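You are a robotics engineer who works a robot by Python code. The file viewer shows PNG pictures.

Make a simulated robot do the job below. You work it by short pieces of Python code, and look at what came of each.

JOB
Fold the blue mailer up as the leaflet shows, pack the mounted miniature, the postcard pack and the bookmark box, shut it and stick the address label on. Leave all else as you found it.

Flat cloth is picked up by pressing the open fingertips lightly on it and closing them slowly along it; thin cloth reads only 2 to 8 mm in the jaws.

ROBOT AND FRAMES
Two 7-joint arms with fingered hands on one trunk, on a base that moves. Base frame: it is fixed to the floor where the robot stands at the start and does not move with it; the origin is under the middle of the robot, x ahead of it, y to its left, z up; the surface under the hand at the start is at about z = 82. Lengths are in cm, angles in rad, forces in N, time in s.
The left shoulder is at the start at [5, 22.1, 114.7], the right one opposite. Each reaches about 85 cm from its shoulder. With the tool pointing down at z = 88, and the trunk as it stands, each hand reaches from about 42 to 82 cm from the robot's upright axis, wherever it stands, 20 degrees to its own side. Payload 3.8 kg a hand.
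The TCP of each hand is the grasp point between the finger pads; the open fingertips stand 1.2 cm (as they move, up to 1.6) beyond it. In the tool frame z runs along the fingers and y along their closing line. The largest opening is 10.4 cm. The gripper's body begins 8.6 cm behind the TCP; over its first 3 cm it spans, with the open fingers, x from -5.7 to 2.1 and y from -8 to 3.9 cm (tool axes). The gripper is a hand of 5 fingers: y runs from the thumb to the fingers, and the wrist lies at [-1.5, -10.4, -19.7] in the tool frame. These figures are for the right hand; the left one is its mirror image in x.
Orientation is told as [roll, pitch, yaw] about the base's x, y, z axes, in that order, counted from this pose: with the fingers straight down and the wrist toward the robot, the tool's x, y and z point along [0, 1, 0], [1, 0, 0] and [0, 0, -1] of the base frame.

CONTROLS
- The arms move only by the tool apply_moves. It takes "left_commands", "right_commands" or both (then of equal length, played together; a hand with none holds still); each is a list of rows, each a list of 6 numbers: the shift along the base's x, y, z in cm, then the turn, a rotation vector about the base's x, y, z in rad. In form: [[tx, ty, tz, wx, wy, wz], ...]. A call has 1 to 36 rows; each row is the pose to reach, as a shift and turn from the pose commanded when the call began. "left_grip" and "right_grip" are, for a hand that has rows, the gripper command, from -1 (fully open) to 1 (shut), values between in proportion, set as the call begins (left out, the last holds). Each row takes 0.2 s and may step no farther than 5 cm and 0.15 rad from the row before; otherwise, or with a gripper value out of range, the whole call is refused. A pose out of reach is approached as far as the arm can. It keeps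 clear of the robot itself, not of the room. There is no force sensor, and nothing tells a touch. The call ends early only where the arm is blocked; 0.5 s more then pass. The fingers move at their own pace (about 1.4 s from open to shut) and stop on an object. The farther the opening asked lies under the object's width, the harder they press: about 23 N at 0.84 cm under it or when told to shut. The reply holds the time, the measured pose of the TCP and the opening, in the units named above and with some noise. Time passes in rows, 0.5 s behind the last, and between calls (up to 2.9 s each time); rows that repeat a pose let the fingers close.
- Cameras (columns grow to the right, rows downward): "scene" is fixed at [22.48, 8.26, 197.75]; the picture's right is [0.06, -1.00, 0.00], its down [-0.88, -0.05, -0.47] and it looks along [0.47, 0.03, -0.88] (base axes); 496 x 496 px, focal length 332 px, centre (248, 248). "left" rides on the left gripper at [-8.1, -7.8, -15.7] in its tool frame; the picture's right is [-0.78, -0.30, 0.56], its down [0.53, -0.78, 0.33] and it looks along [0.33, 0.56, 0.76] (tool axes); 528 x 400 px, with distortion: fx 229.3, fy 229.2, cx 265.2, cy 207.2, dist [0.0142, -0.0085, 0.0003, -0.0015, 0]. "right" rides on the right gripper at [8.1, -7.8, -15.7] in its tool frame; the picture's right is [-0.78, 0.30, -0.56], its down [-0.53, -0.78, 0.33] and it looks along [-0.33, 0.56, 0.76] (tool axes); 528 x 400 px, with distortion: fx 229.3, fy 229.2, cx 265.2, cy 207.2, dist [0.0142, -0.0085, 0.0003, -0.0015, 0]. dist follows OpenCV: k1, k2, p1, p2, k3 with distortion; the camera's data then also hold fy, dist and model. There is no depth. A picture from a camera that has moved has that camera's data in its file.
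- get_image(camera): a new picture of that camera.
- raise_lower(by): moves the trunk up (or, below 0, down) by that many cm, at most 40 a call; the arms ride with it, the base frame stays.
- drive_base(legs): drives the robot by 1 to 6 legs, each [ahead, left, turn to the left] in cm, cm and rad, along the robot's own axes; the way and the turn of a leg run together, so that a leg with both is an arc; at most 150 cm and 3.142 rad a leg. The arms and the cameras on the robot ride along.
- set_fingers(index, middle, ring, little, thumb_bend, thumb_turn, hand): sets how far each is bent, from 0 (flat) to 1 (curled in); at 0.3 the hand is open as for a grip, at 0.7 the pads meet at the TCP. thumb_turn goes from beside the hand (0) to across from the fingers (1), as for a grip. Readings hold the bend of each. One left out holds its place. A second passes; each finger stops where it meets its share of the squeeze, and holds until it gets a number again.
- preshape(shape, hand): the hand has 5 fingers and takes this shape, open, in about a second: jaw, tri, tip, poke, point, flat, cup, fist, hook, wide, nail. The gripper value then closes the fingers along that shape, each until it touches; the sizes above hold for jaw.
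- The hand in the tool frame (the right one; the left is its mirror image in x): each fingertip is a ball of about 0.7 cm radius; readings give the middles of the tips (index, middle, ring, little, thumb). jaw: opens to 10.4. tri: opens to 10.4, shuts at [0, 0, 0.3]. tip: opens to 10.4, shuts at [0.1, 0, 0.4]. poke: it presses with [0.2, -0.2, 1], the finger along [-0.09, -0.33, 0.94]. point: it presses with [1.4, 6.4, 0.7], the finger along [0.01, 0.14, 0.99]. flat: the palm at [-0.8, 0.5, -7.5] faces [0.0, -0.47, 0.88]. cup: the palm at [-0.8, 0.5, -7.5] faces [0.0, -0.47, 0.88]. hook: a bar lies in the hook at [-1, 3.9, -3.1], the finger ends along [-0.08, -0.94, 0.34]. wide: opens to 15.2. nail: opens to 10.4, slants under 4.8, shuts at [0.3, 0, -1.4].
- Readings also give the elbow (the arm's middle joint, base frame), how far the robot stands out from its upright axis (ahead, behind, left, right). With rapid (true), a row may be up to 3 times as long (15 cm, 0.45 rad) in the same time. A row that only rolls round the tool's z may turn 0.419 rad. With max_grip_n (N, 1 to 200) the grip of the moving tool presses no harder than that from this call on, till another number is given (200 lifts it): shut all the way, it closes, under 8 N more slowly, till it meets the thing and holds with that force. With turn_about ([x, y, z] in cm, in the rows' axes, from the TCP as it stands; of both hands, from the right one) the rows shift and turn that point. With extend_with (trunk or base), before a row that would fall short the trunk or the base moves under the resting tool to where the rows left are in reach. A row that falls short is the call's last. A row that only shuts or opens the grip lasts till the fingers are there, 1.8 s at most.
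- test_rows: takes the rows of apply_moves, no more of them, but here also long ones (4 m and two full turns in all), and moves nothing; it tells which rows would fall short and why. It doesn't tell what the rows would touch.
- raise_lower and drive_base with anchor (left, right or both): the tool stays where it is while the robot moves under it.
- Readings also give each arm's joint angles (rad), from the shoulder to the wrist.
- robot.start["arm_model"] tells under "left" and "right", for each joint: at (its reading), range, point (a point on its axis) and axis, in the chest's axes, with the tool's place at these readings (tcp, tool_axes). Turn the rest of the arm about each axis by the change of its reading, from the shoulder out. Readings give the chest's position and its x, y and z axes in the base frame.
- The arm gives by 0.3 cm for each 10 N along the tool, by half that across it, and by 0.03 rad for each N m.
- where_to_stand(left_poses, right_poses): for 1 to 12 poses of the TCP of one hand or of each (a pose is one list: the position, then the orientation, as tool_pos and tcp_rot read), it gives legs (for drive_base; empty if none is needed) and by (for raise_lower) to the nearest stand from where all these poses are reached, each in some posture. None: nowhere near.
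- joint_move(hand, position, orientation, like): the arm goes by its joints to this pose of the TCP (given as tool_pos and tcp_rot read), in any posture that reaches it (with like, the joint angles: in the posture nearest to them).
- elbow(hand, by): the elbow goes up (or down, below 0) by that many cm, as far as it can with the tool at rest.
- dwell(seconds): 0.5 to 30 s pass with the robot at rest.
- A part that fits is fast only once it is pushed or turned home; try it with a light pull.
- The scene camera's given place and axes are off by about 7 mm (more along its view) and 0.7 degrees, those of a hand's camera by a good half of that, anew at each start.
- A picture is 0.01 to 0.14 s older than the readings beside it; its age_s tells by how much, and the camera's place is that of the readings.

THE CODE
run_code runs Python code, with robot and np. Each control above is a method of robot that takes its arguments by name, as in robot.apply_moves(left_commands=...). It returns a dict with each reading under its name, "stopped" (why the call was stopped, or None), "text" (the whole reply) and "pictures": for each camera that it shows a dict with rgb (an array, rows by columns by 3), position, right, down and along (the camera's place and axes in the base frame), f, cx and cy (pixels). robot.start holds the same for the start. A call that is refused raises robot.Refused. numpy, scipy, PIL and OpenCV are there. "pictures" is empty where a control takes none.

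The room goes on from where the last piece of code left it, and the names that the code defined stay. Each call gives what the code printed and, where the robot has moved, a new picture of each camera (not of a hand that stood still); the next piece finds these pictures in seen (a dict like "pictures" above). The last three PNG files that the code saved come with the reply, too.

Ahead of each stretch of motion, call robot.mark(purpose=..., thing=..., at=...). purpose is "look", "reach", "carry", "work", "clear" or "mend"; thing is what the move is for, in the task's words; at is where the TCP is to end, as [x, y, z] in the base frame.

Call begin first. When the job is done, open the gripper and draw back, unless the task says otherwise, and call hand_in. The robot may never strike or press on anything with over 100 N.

Request:
begin()

```text
The code runs in /workdir/runs/start0.
time_s: 0.0
left_tool_pos: [48.85, 37.09, 107.62]
left_tcp_rot: [0.0, 0.001, 0.001]
left_grip_width: 10.37
left_shape: jaw
left_bend: [0.3, 0.3, 0.3, 0.3, 0.3, 0.97]
left_fingertips: [[-0.66, 5.83, 0.28], [1.1, 5.84, 0.4], [2.81, 6.02, -0.05], [4.32, 5.69, -1.85], [0.01, -5.87, 0.21]]
left_joint angles: [0.78, 1.073, -0.017, 1.972, 1.1, -1.737, 0.365]
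left_elbow: [15.83, 47.61, 105.01]
right_tool_pos: [51.9, -8.01, 109.13]
right_tcp_rot: [0.002, 0.0, 0.001]
right_grip_width: 10.36
right_shape: jaw
right_bend: [0.3, 0.3, 0.3, 0.3, 0.3, 0.97]
right_fingertips: [[0.66, 5.81, 0.31], [-1.13, 5.9, 0.44], [-2.8, 5.89, -0.02], [-4.32, 5.75, -1.9], [0.04, -5.93, 0.16]]
right_joint angles: [1.663, 0.627, -1.098, 1.894, -2.087, 1.752, -2.056]
right_elbow: [30.59, -37.03, 114.58]
trunk travel left (down, up): [-22.5, 23.1]
robot x, y, heading: [-0.17, -0.06, -0.003]
stands out: [59.6, 31.6, 55.3, 44.4]
chest position: [1.09, -0.0, 115.32]
chest axes: [[0.99, 0.0, -0.1411], [0.0, 1.0, -0.0001], [0.1411, 0.0001, 0.99]]
at 0 s; pictures: scene, right, left
```

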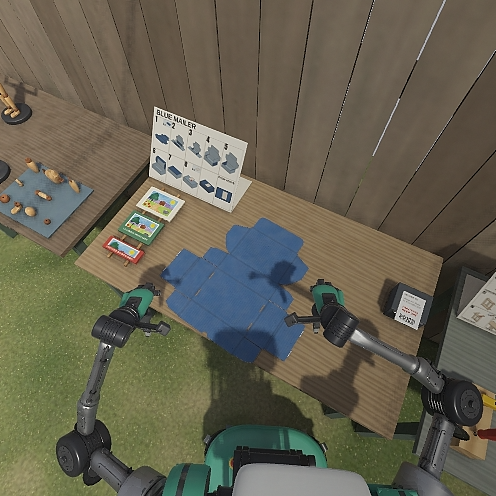

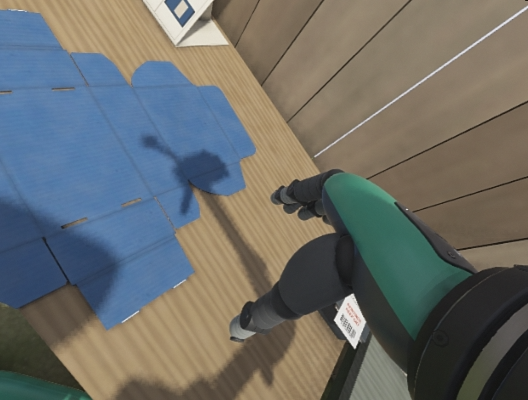

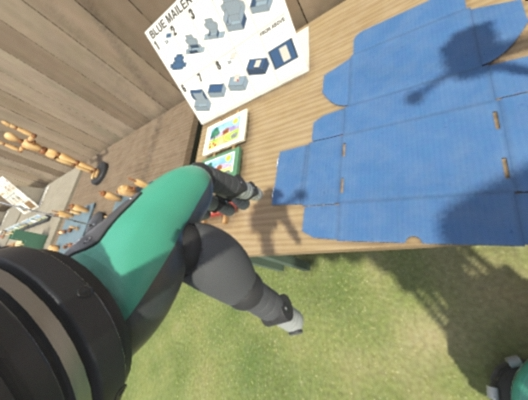

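```python
from PIL import Image
import cv2
S=robot.start
print(S.keys())
for k,v in S['pictures'].items():
    print(k,{a:(b if a!='rgb' else b.shape) for a,b in v.items()})
def crop(p,box,s,name):
    im=Image.fromarray(p['rgb'] if isinstance(p,dict) else p).crop(box)
    im=im.resize((int(im.width*s),int(im.height*s)),Image.LANCZOS); im.save(name)
P=S['pictures']
crop(P['scene'],(140,95,260,225),8,'a.png')
crop(P['scene'],(90,170,330,380),4.5,'b.png')
crop(P['left'],(135,0,325,135),6,'c.png')
print(S['arm_model'])
```

```text
dict_keys(['stopped', 'text', 'time_s', 'left_tool_pos', 'left_tcp_rot', 'left_grip_width', 'left_shape', 'left_bend', 'left_fingertips', 'left_joint angles', 'left_elbow', 'right_tool_pos', 'right_tcp_rot', 'right_grip_width', 'right_shape', 'right_bend', 'right_fingertips', 'right_joint angles', 'right_elbow', 'trunk travel left (down, up)', 'robot x, y, heading', 'stands out', 'chest position', 'chest axes', 'pictures', 'arm_model'])
scene {'position': array([ 22.48,   8.26, 197.75]), 'right': array([ 0.0568, -0.9984,  0.    ]), 'down': array([-0.8793, -0.05  , -0.4736]), 'along': array([ 0.4728,  0.0269, -0.8808]), 'f': 331.6, 'cx': 248.0, 'cy': 248.0, 'age_s': 0.098, 'rgb': (496, 496, 3)}
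right {'position': array([4.4160e+01, 2.0000e-02, 1.2493e+02]), 'right': array([ 0.2962, -0.7758,  0.5571]), 'down': array([-0.7763, -0.5353, -0.3327]), 'along': array([ 0.5564, -0.3339, -0.7608]), 'f': 229.3, 'cx': 265.2, 'cy': 207.2, 'fy': 229.2, 'dist': array([ 0.0142, -0.0085,  0.0003, -0.0015,  0.    ]), 'model': 'radial', 'age_s': 0.033, 'rgb': (400, 528, 3)}
left {'position': array([ 41.01,  29.03, 123.35]), 'right': array([-0.2949, -0.7761, -0.5574]), 'down': array([-0.777 ,  0.5343, -0.3329]), 'along': array([ 0.5561,  0.335 , -0.7606]), 'f': 229.3, 'cx': 265.2, 'cy': 207.2, 'fy': 229.2, 'dist': array([ 0.0142, -0.0085,  0.0003, -0.0015,  0.    ]), 'model': 'radial', 'age_s': 0.03, 'rgb': (400, 528, 3)}
{'left': {'at': [0.78069, 1.07338, -0.0178, 1.97205, 1.09921, -1.73748, 0.36408], 'range': [[-1.15192, 2.96706], [-0.40143, 2.56563], [-2.56563, 2.56563], [0.03491, 2.51327], [-2.86234, 2.86234], [-2.00713, 2.00713], [-3.00197, 3.00197]], 'point': [[3.97, 15.2, 0.02], [3.97, 22.1, 0.02], [6.91, 29.8, -2.94], [15.91, 47.74, -7.82], [23.25, 46.44, 0.14], [35.13, 38.61, 17.32], [39.02, 38.61, 13.44]], 'axis': [[0.0, -1.0, -0.0001], [0.7102, 0.0, 0.704], [-0.3359, -0.8789, 0.3388], [0.606, -0.477, -0.6366], [-0.5326, 0.3511, -0.7701], [-0.251, -0.9345, -0.2524], [-0.7087, -0.0002, 0.7055]], 'slides': [False, False, False, False, False, False, False], 'tcp': [48.26, 37.11, -0.73], 'tool_axes': [[-0.0002, 1.0, 0.0001], [0.9899, 0.0002, 0.1414], [0.1414, 0.0001, -0.9899]]}, 'right': {'at': [1.66365, 0.62605, -1.09746, 1.89438, -2.08776, 1.75231, -2.05582], 'range': [[-1.15192, 2.96706], [-0.40143, 2.56563], [-2.56563, 2.56563], [0.03491, 2.51327], [-2.86234, 2.86234], [-2.00713, 2.00713], [-3.00197, 3.00197]], 'point': [[3.97, -15.22, 0.02], [3.97, -22.12, 0.02], [11.04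, -27.25, 0.68], [28.94, -37.1, 3.71], [33.7, -28.93, 9.14], [38.07, -9.52, 19.23], [41.96, -9.52, 15.35]], 'axis': [[0.0, -1.0, -0.0001], [0.093, 0.0001, -0.9957], [0.8068, -0.586, 0.0753], [-0.3487, -0.3695, 0.8613], [0.1956, 0.8701, 0.4524], [-0.6244, 0.4662, -0.6266], [0.7084, 0.0002, -0.7058]], 'slides': [False, False, False, False, False, False, False], 'tcp': [51.19, -8.02, 1.17], 'tool_axes': [[-0.0002, 1.0, 0.0001], [0.99, 0.0002, 0.141], [0.141, 0.0002, -0.99]]}}
at 0 s; pictures: a.png, b.png, c.png
```

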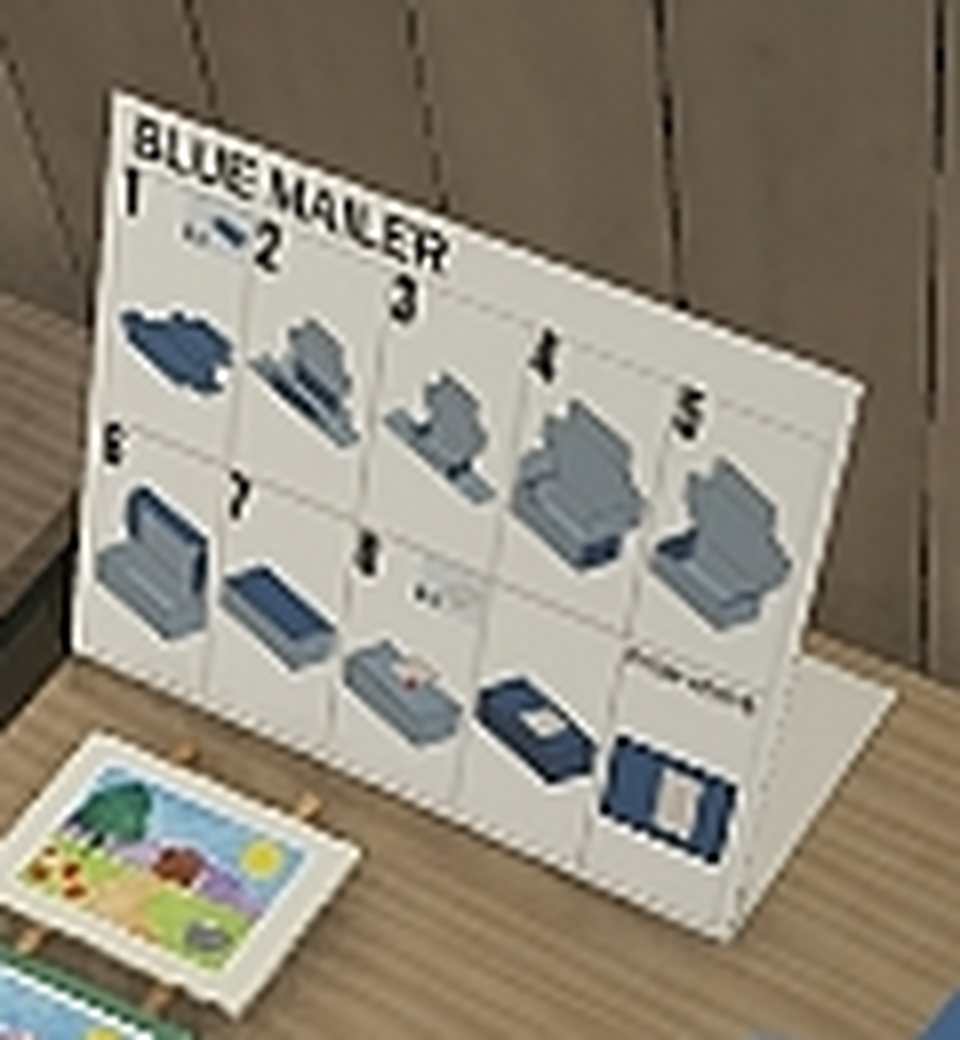

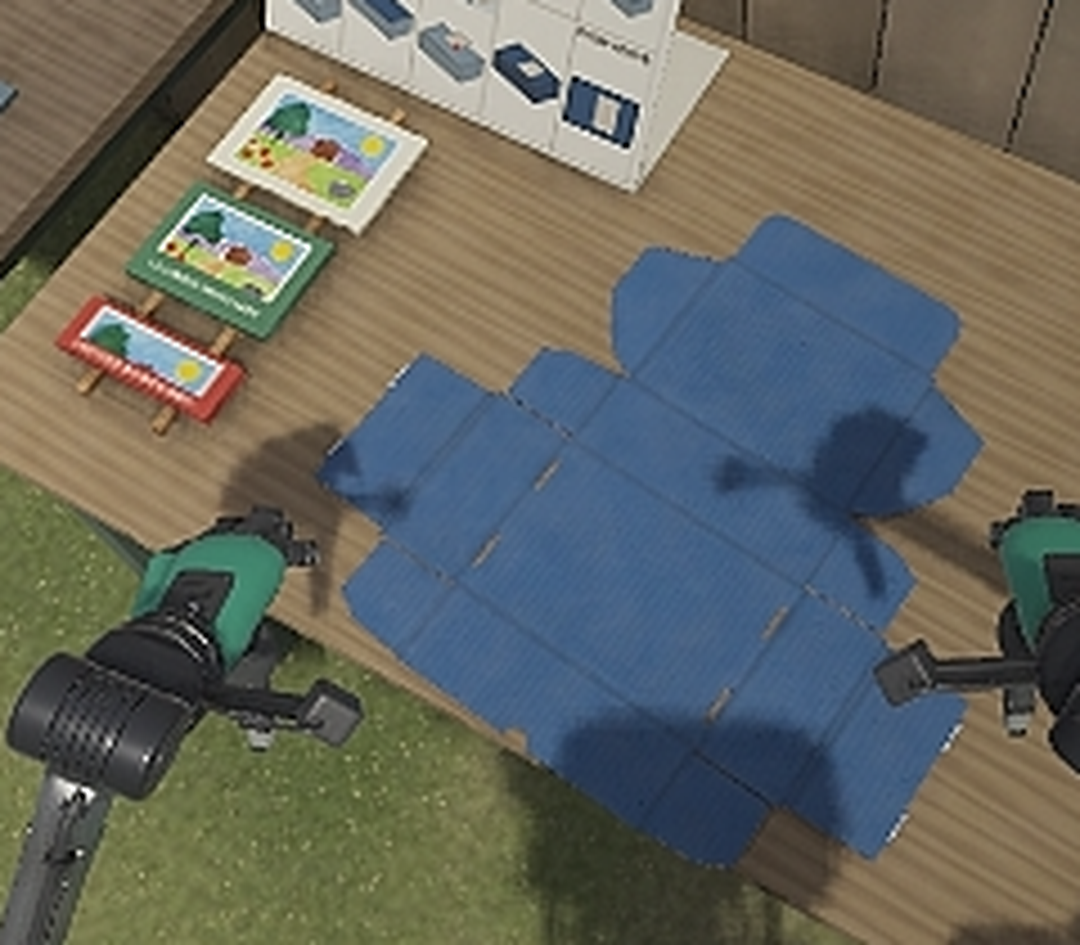

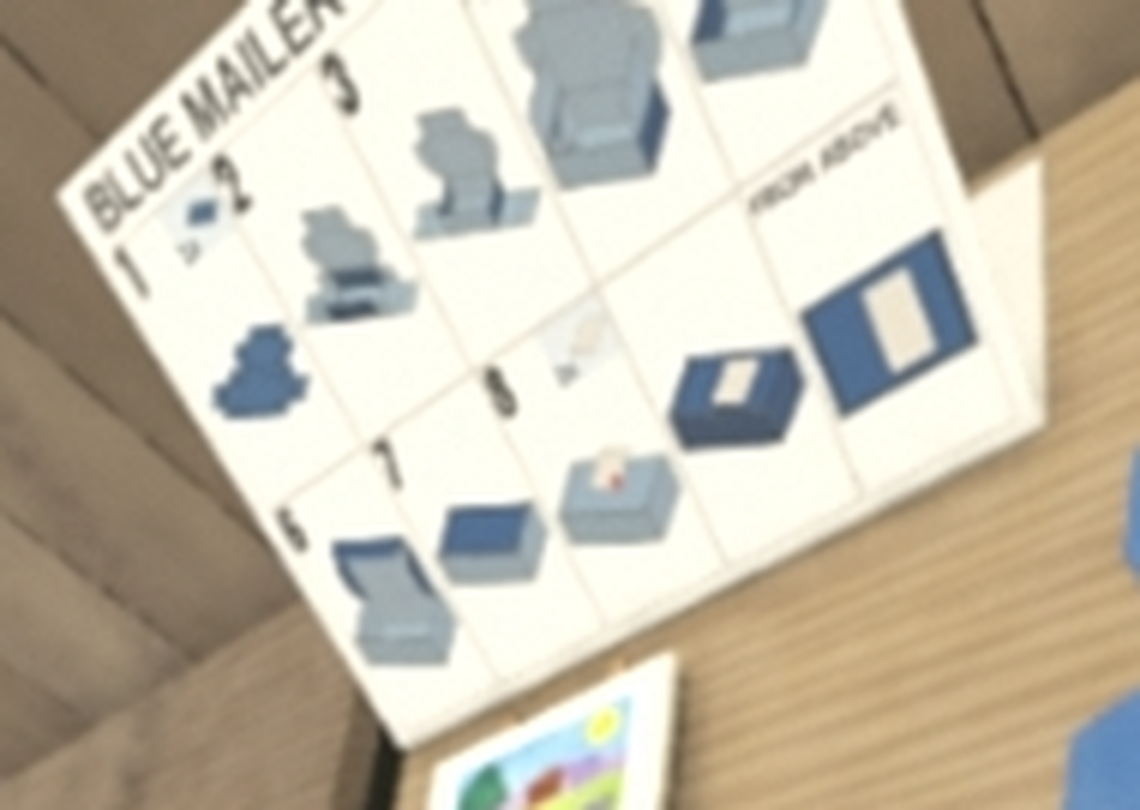

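```python
import time
from scipy.spatial.transform import Rotation as Rot
def cam_R(p): return np.array([p['right'],p['down'],p['along']])
def proj(p,X):
    X=np.atleast_2d(np.array(X,float)); c=(X-p['position'])@cam_R(p).T
    x=c[:,0]/c[:,2]; y=c[:,1]/c[:,2]
    if 'dist' in p and p['dist'] is not None:
        k1,k2,p1,p2,k3=p['dist']; r2=x*x+y*y; k=1+k1*r2+k2*r2**2+k3*r2**3
        x,y=x*k+2*p1*x*y+p2*(r2+2*x*x), y*k+p1*(r2+2*y*y)+2*p2*x*y
    uv=np.stack([p['cx']+p['f']*x,p['cy']+p.get('fy',p['f'])*y],1)
    uv[c[:,2]<=0.5]=-1e4
    if 'dist' in p: uv[r2>3.2]=-1e4
    return uv
def ray(p,uv):
    uv=np.atleast_2d(np.array(uv,float))
    if 'dist' in p and p['dist'] is not None:
        K=np.array([[p['f'],0,p['cx']],[0,p.get('fy',p['f']),p['cy']],[0,0,1]])
        n=cv2.undistortPoints(uv.reshape(-1,1,2),K,np.array(p['dist'])).reshape(-1,2)
    else: n=(uv-[p['cx'],p['cy']])/p['f']
    d=np.c_[n,np.ones(len(n))]@cam_R(p)
    return d/np.linalg.norm(d,axis=1)[:,None]
def onz(p,uv,z):
    d=ray(p,uv); t=(z-p['position'][2])/d[:,2]
    return p['position']+d*t[:,None]
def avg(cam,n=8):
    ps=[]
    for i in range(n):
        r=robot.get_image(camera=cam); ps.append(r['pictures'][cam])
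    p=dict(ps[-1]); p['rgb']=np.mean([q['rgb'].astype(float) for q in ps],0).round().astype(np.uint8)
    for k in ('position','right','down','along'): p[k]=np.mean([q[k] for q in ps],0)
    return p
def plane_view(p,o,ex,ey,W,H,s):
    # o top-left corner, ex right, ey down ; W,H cm ; s px/cm
    u,v=np.meshgrid(np.arange(int(W*s))/s,np.arange(int(H*s))/s)
    X=np.array(o)+u[...,None]*np.array(ex)+v[...,None]*np.array(ey)
    uv=proj(p,X.reshape(-1,3)).reshape(u.shape+(2,)).astype(np.float32)
    return cv2.remap(p['rgb'],uv[...,0],uv[...,1],cv2.INTER_CUBIC)
A0={c:avg(c) for c in ('scene','left','right')}
print(robot.get_image(camera='scene')['text'])
for c in A0:
    im=plane_view(A0[c],[110,65,82],[0,-1,0],[-1,0,0],125,100,8)
    Image.fromarray(im).save(c+'_top.png')
```

```text
taken
at 0 s; pictures: scene_top.png, left_top.png, right_top.png
```

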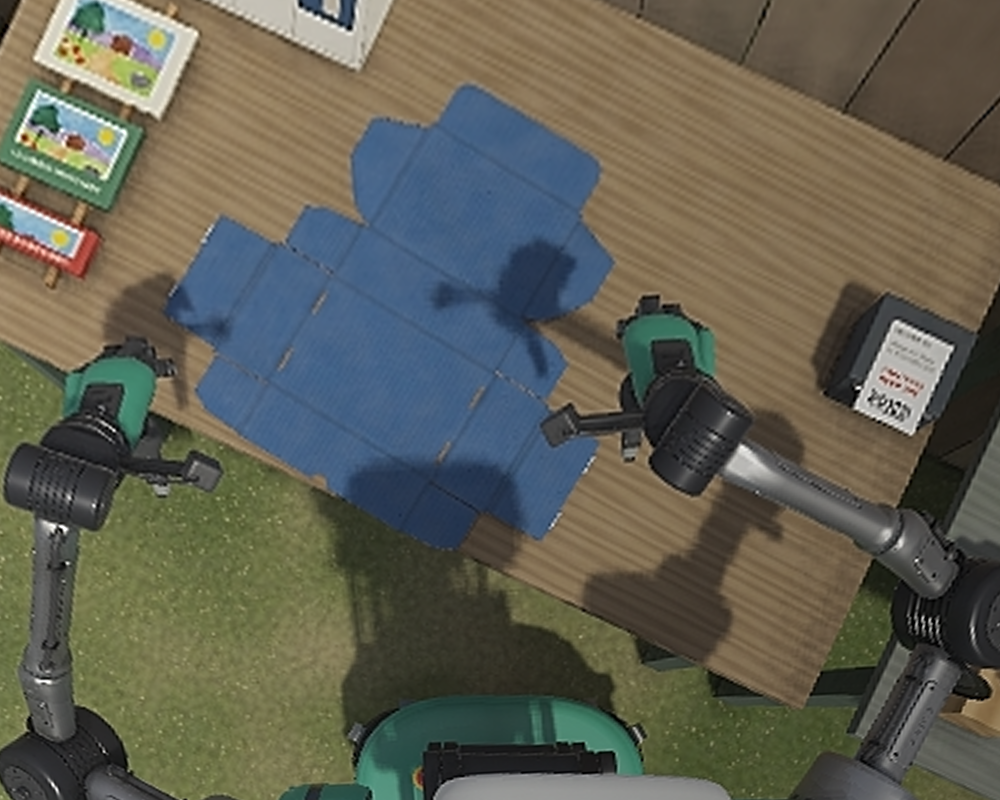

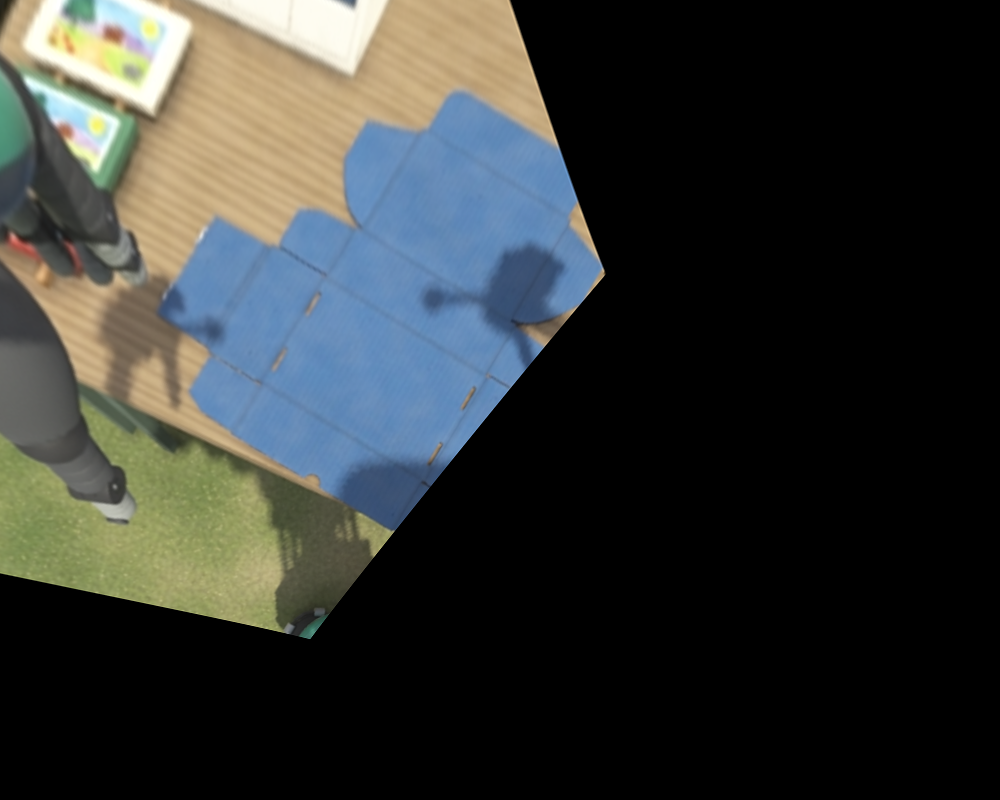

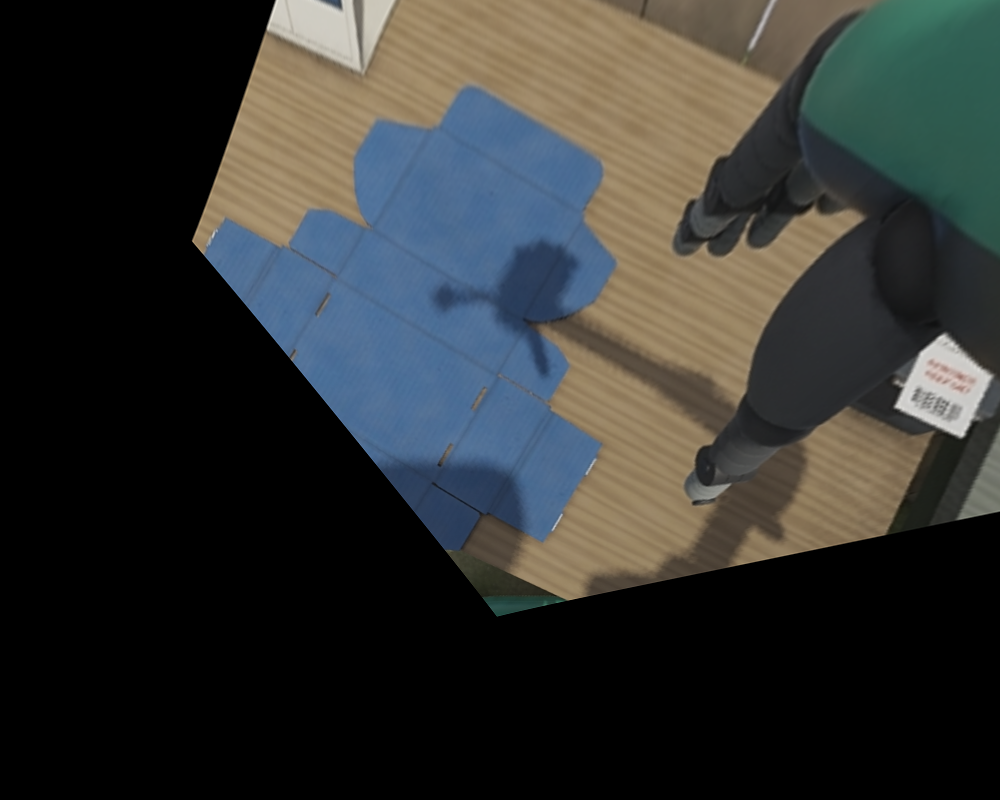

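```python
from PIL import ImageDraw
def frame(c,th):
    v=np.array([np.cos(th),np.sin(th),0]); u=np.array([np.sin(th),-np.cos(th),0]); return np.array(c,float),u,v
C0,U0,V0=frame([62.8,17.2,82.0],np.radians(-31.7))
def topview(p,C,U,V,u0,u1,v0,v1,s,z=0,grid=5,name=None):
    im=plane_view(p,C+U*u0+V*v1+[0,0,z],U,-V,u1-u0,v1-v0,s)
    im=Image.fromarray(im); d=ImageDraw.Draw(im,'RGBA')
    if grid:
        for g in np.arange(np.ceil(u0/grid)*grid,u1,grid):
            d.line([((g-u0)*s,0),((g-u0)*s,im.height)],fill=(255,255,0,60)); d.text(((g-u0)*s+2,2),'%g'%g,fill=(255,0,0,255))
        for g in np.arange(np.ceil(v0/grid)*grid,v1,grid):
            d.line([(0,(v1-g)*s),(im.width,(v1-g)*s)],fill=(255,255,0,60)); d.text((2,(v1-g)*s+2),'%g'%g,fill=(255,0,0,255))
    if name: im.save(name)
    return im
for c in A0: topview(A0[c],C0,U0,V0,-32,32,-20,42,17,z=0.2,name=c+'_top.png')
```

```text
at 0 s; pictures: scene_top.png, left_top.png, right_top.png
```

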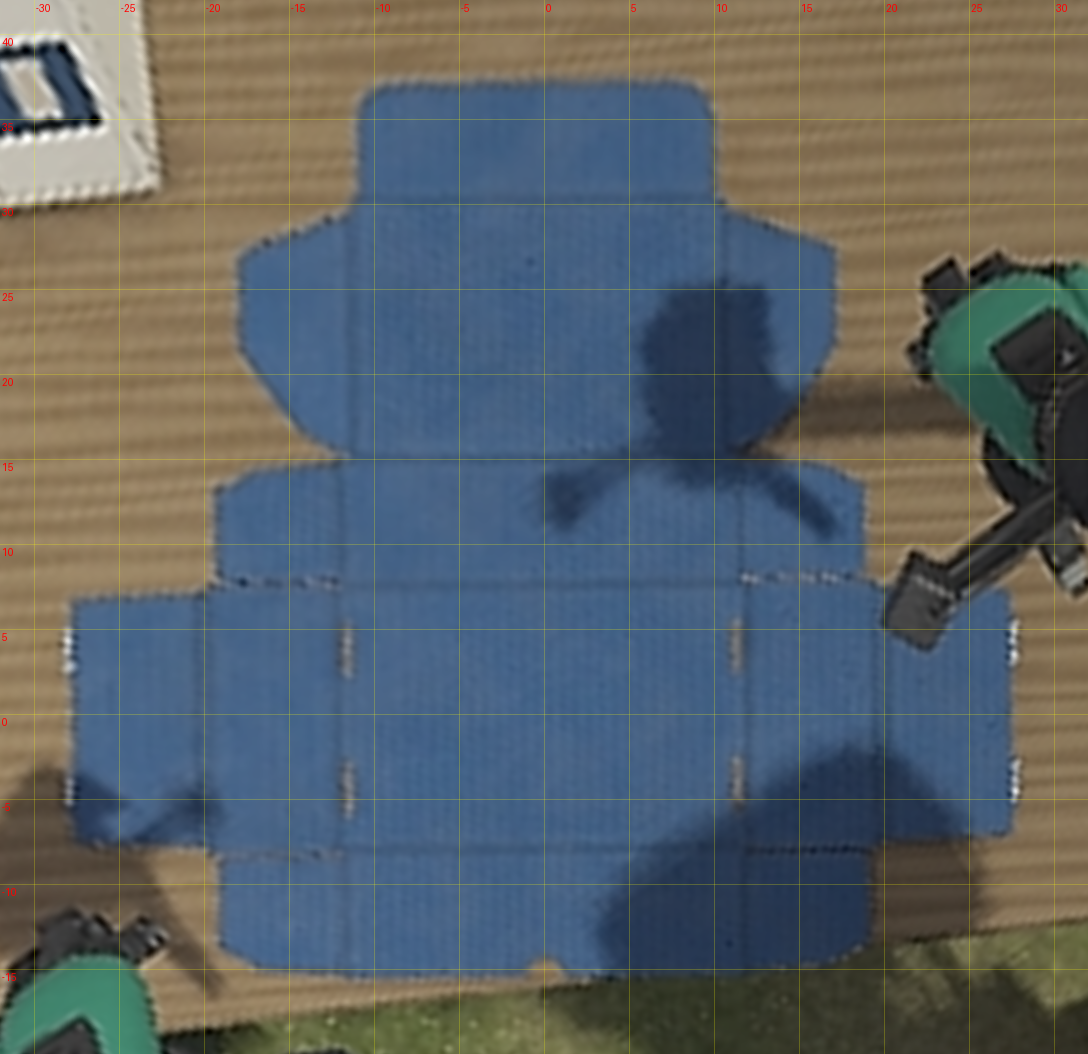

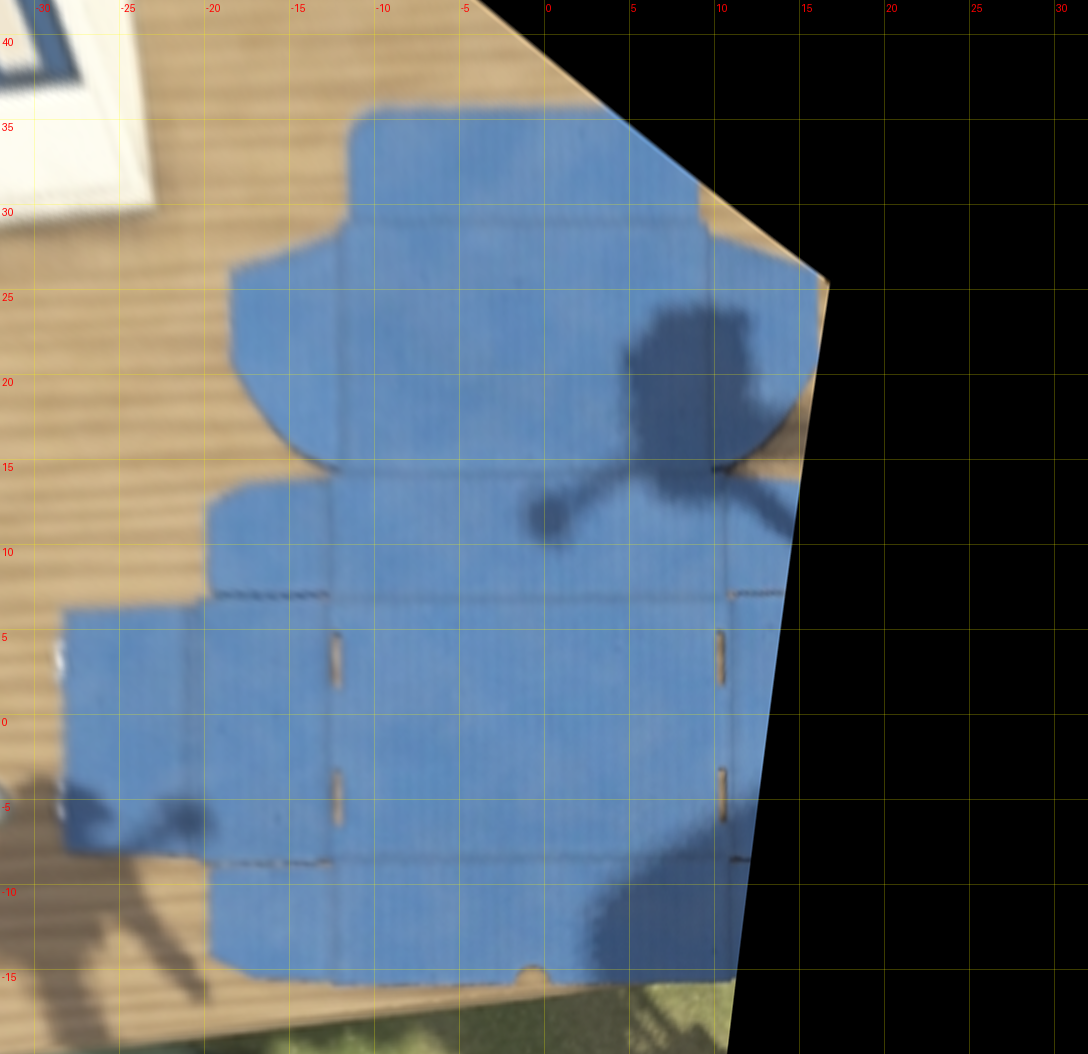

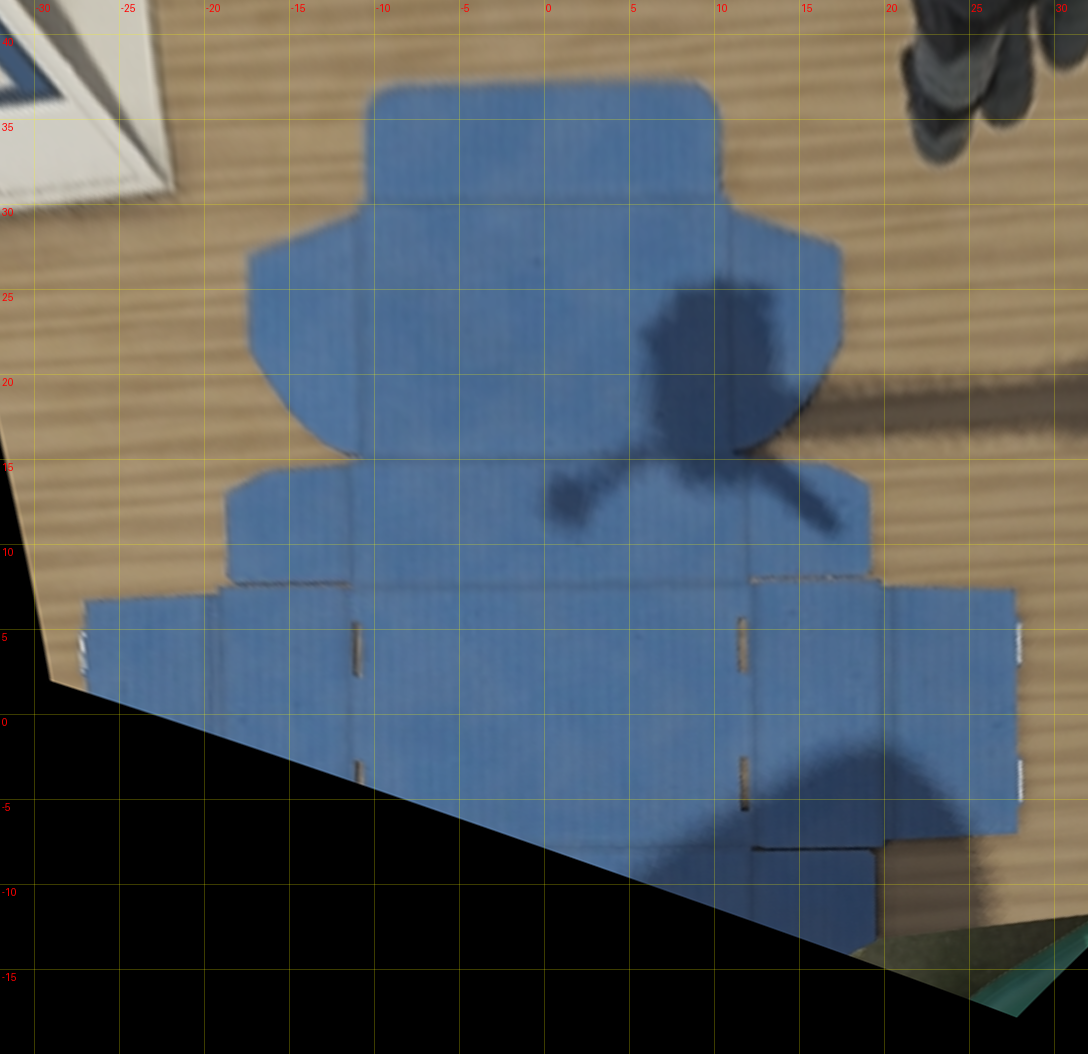

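```python
def tile(ims,name,cols=2):
    ims=[i if isinstance(i,Image.Image) else Image.fromarray(i) for i in ims]
    w=max(i.width for i in ims); h=max(i.height for i in ims); rows=(len(ims)+cols-1)//cols
    T=Image.new('RGB',(w*cols,h*rows))
    for k,i in enumerate(ims): T.paste(i,((k%cols)*w,(k//cols)*h))
    T.save(name)
def cr(p,box,s):
    im=Image.fromarray(p['rgb']).crop(box); return im.resize((int(im.width*s),int(im.height*s)),Image.LANCZOS)
tile([cr(A0['right'],(260,165,340,235),7),cr(A0['right'],(215,285,295,355),7),cr(A0['left'],(200,160,280,230),7),cr(A0['left'],(245,280,325,350),7)],'a.png')
tile([cr(A0['scene'],(370,265,450,345),7),cr(A0['right'],(310,280,390,360),7),cr(A0['scene'],(95,180,195,275),5.6),cr(A0['left'],(180,100,280,230),4.3)],'b.png')
topview(A0['scene'],C0,U0,V0,-85,85,-70,65,6.5,z=0,grid=10,name='c.png')
```

```text
at 0 s; pictures: a.png, b.png, c.png
```

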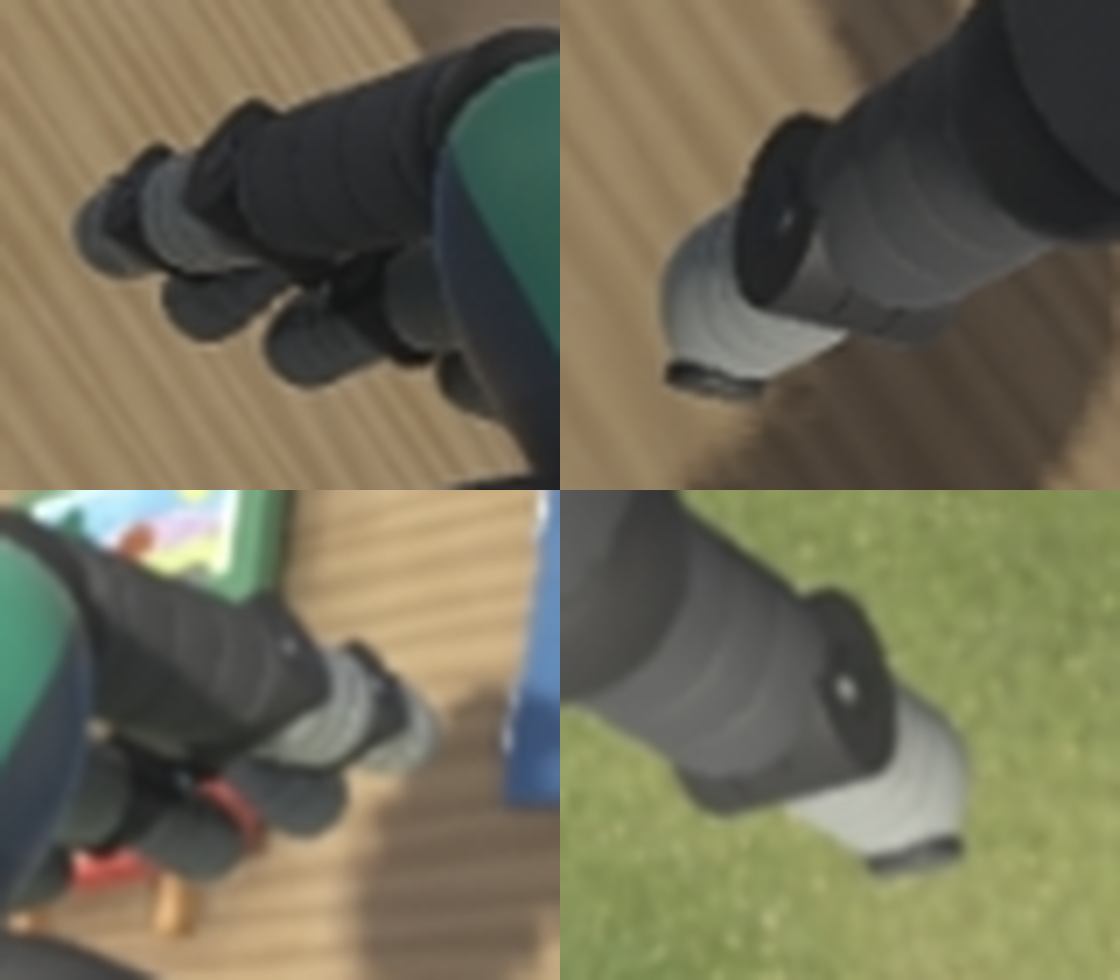

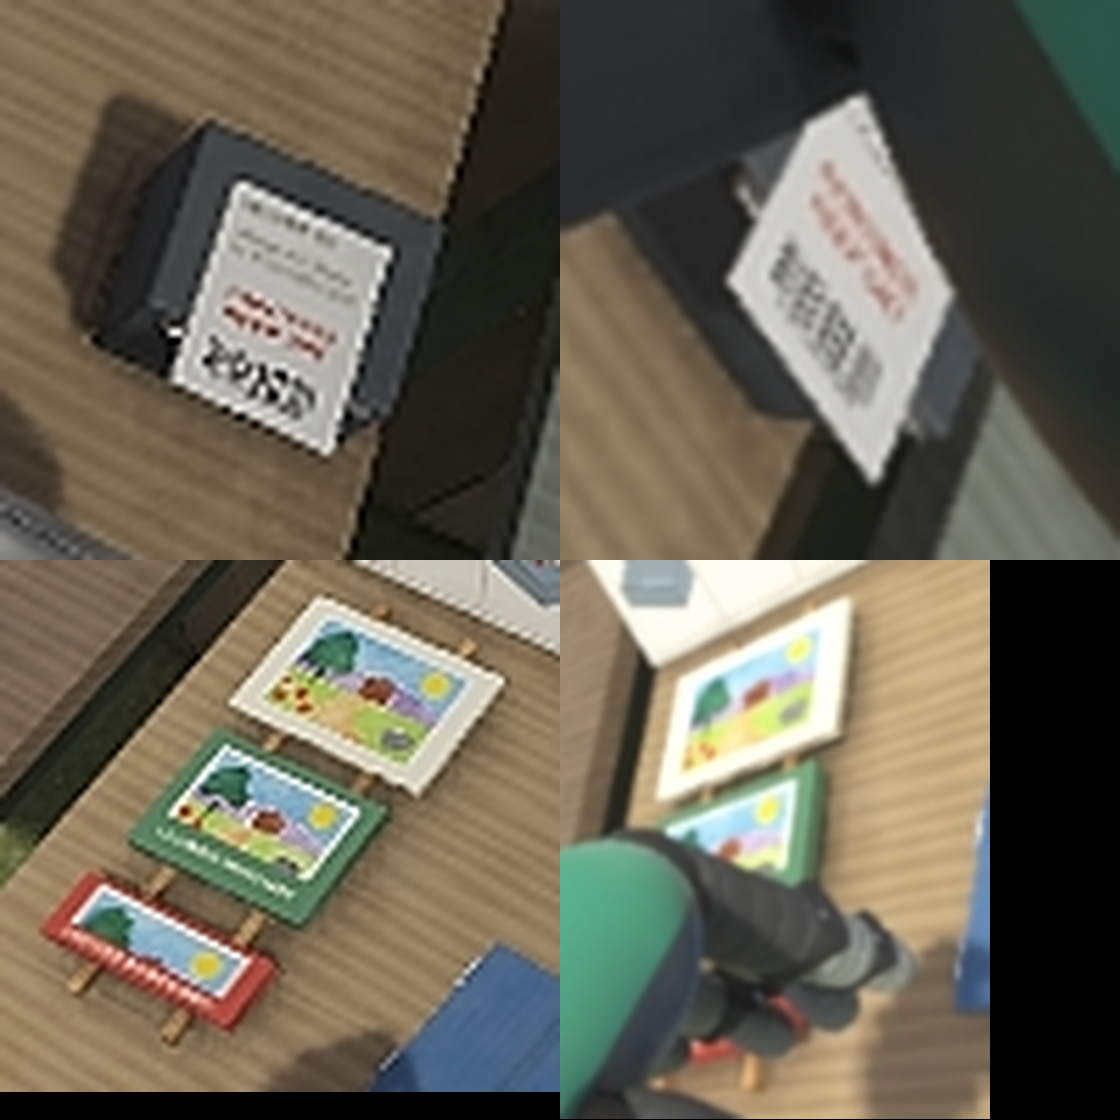

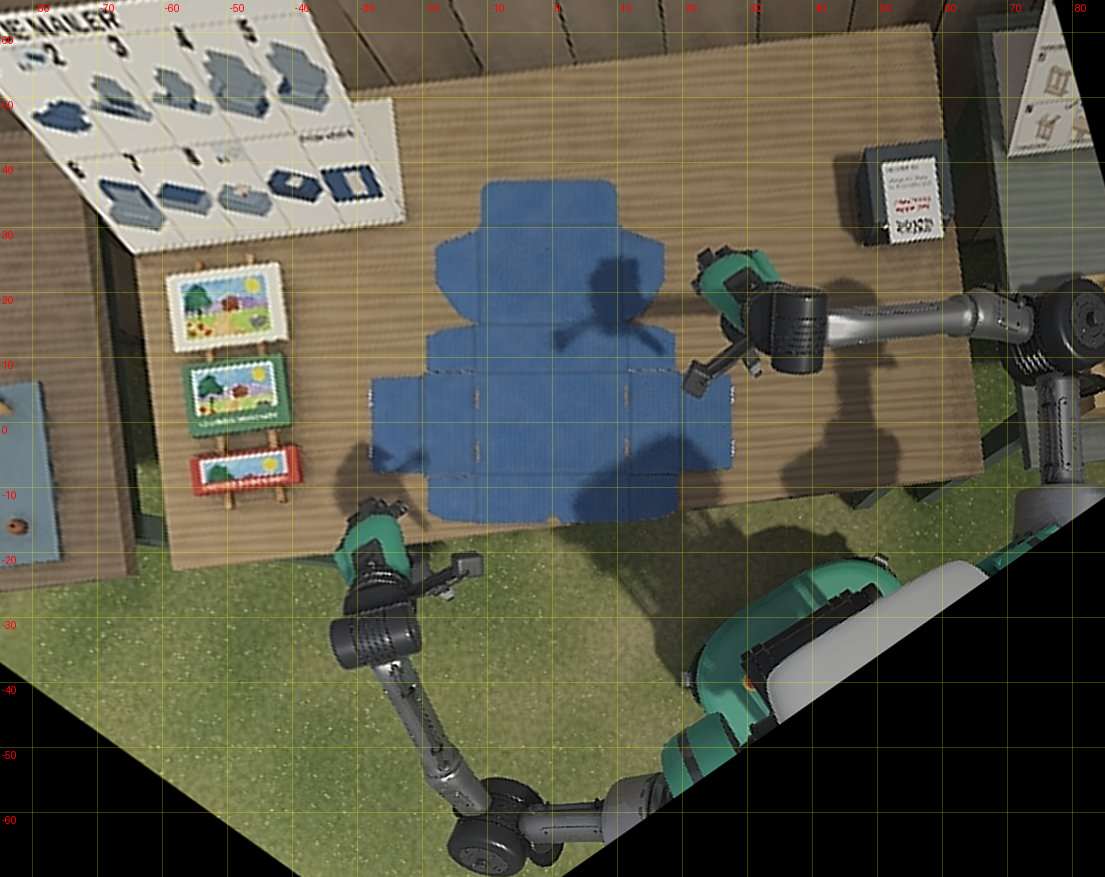

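```python
from scipy.optimize import least_squares
R0=np.array([[0,1,0],[1,0,0],[0,0,-1]],float).T
def rpy2R(r): return Rot.from_euler('xyz',r).as_matrix()@R0
def R2rpy(R): return Rot.from_matrix(R@R0.T).as_euler('xyz')
def rv(axis,ang): 
    a=np.array(axis,float); return Rot.from_rotvec(a/np.linalg.norm(a)*ang).as_matrix()
AM=S['arm_model']
def fk_chest(h,q,full=False):
    m=AM[h]; R=np.eye(3); t=np.zeros(3); pts=[]
    for i in range(7):
        p=np.array(m['point'][i]); pts.append(R@p+t)
        Ri=rv(m['axis'][i],q[i]-m['at'][i]); t=R@(p-Ri@p)+t; R=R@Ri
    P=R@np.array(m['tcp'])+t; RR=R@np.array(m['tool_axes']).T
    return (P,RR,np.array(pts)) if full else (P,RR)
def chest_of(r): return np.array(r['chest position']),np.array(r['chest axes']).T
def fk(h,q,ch):
    P,R,pts=fk_chest(h,q,True); return ch[0]+ch[1]@P,ch[1]@R,ch[0]+pts@ch[1].T
def ik(h,P,R,ch,q0,w=0.05):
    rg=np.array(AM[h]['range']); q0=np.clip(q0,rg[:,0]+.03,rg[:,1]-.03)
    def f(q):
        p,r,_=fk(h,q,ch); return np.r_[p-P,30*Rot.from_matrix(r@R.T).as_rotvec(),w*(q-q0)]
    s=least_squares(f,q0,bounds=(rg[:,0]+.02,rg[:,1]-.02),max_nfev=60)
    return s.x,np.linalg.norm(s.fun[:6])
ch=chest_of(S)
for h in ('left','right'):
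    p,r,pts=fk(h,S[h+'_joint angles'],ch); print(h,p,R2rpy(r),pts[3],pts[5])
    R=rpy2R(S[h+'_tcp_rot']); pc=S['pictures'][h]
    print(R.T@(pc['position']-S[h+'_tool_pos']),(cam_R(pc)@R).round(3))
print([m for m in dir(robot) if not m.startswith('_')])
# rectified leaflet
lp=onz(A0['scene'],[(149.0,176.8),(231.2,213.0)],82); print(lp)
```

```text
left [ 48.76724292  37.08834727 107.77976306] [-0.00173707 -0.00047073  0.00040416] [ 15.73557998  47.73503435 105.31500759] [ 38.31193049  38.6225412  127.49742421]
[ -8.05215597  -7.86378215 -15.72214408] [[-0.776 -0.295  0.558]
 [ 0.535 -0.776  0.334]
 [ 0.334  0.557  0.76 ]]
right [ 51.93890861  -8.06041844 109.19853972] [-2.71698471e-05  1.72255980e-03 -4.43652164e-04] [ 30.25029459 -37.12297569 114.89602957] [ 41.52946308  -9.55011599 128.9463836 ]
[  8.06931989  -7.73196613 -15.78389294] [[-0.775  0.295 -0.559]
 [-0.535 -0.777  0.332]
 [-0.336  0.556  0.76 ]]
['Refused', 'start']
[[118.25253607  58.13548751  82.        ]
 [100.88059766  19.79022553  82.        ]]
at 0 s; pictures: none, as the robot has not moved
```

```python
def leg_to(r,xy,th):
    x,y,h=r['robot x, y, heading']; d=np.array(xy[:2])-[x,y]
    d=np.array([[np.cos(h),np.sin(h)],[-np.sin(h),np.cos(h)]])@d; t=th-h
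    if abs(t)>1e-3:
        M=np.array([[np.sin(t)/t,-(1-np.cos(t))/t],[(1-np.cos(t))/t,np.sin(t)/t]]); d=np.linalg.solve(M,d)
    return [float(d[0]),float(d[1]),float(t)]
TH0=np.radians(-31.4)
tgt=C0-56*V0
leg=leg_to(S,tgt,TH0); print(tgt,leg)
robot.mark(purpose='reach',thing='blue mailer',at=[64.0,12.0,109.0])
r=robot.drive_base(legs=[leg]); LAST=r
print(r['text'])
```

```text
[15.15457787 46.62641246 82.        ] [2.0713847023324616, 49.70756320551865, -0.5450333851262195]
time_s: 3.7
left_tool_pos: [76.37, 52.65, 107.65]
left_tcp_rot: [-0.002, 0.002, -0.551]
left_grip_width: 10.37
left_shape: jaw
left_bend: [0.3, 0.3, 0.3, 0.3, 0.3, 0.97]
left_fingertips: [[-0.66, 5.83, 0.28], [1.1, 5.84, 0.4], [2.81, 6.02, -0.05], [4.32, 5.69, -1.85], [0.01, -5.87, 0.21]]
left_joint angles: [0.78, 1.073, -0.017, 1.972, 1.1, -1.738, 0.363]
left_elbow: [53.82, 78.97, 105.48]
right_tool_pos: [55.5, 12.46, 109.07]
right_tcp_rot: [0.0, 0.0, -0.548]
right_grip_width: 10.36
right_shape: jaw
right_bend: [0.3, 0.3, 0.3, 0.3, 0.3, 0.97]
right_fingertips: [[0.66, 5.81, 0.31], [-1.13, 5.9, 0.44], [-2.8, 5.89, -0.02], [-4.32, 5.75, -1.9], [0.04, -5.93, 0.16]]
right_joint angles: [1.663, 0.627, -1.098, 1.894, -2.089, 1.751, -2.056]
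right_elbow: [21.76, -1.23, 114.84]
trunk travel left (down, up): [-22.5, 23.1]
robot x, y, heading: [15.29, 46.54, -0.552]
stands out: [59.6, 32.4, 55.4, 44.3]
chest position: [16.42, 45.95, 115.22]
chest axes: [[0.8444, -0.5168, -0.1412], [0.5219, 0.853, -0.0006], [0.1207, -0.0732, 0.99]]
at 4 s; pictures: scene, right, left
```

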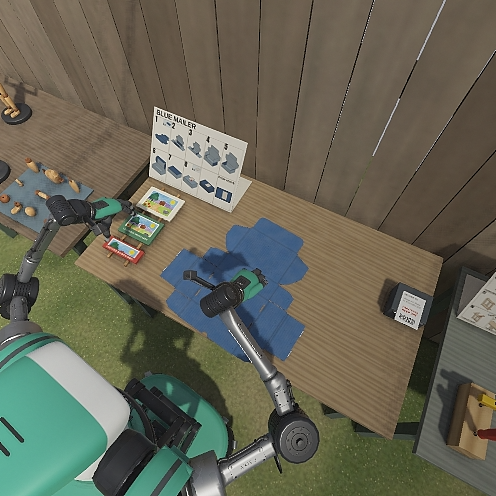

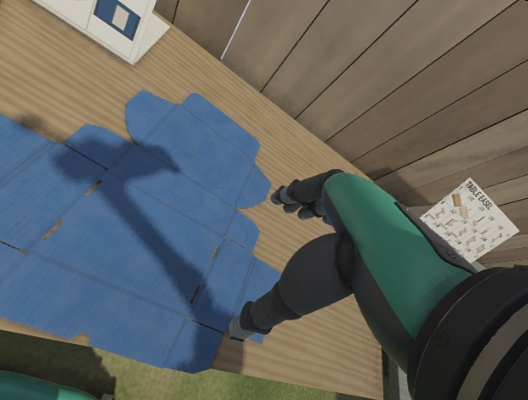

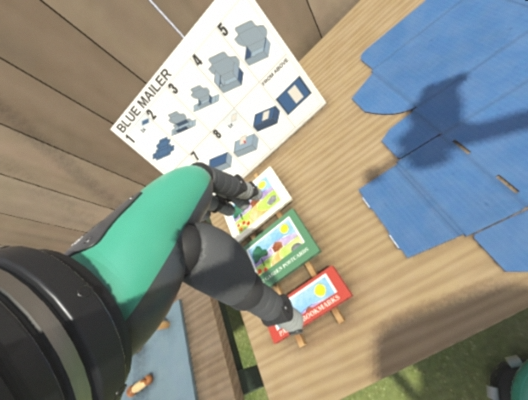

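```python
A1={c:avg(c,10) for c in ('scene','left','right')}
def warpquad(p,quad,W,H):
    M=cv2.getPerspectiveTransform(np.float32([[0,0],[W,0],[W,H],[0,H]]),np.float32(quad))
    return cv2.warpPerspective(p['rgb'],M,(W,H),flags=cv2.INTER_LANCZOS4|cv2.WARP_INVERSE_MAP)
Image.fromarray(warpquad(A1['left'],[(110,128),(243,-22),(326,103),(196,217)],1300,900)).save('a.png')
Image.fromarray(warpquad(A0['left'],[(144,32),(262,-75),(309,71),(202,125)],1300,900)).save('b.png')
topview(A1['right'],C0,U0,V0,-32,32,-20,42,17,z=0.2,name='c.png')
```

```text
at 4 s; pictures: a.png, b.png, c.png
```

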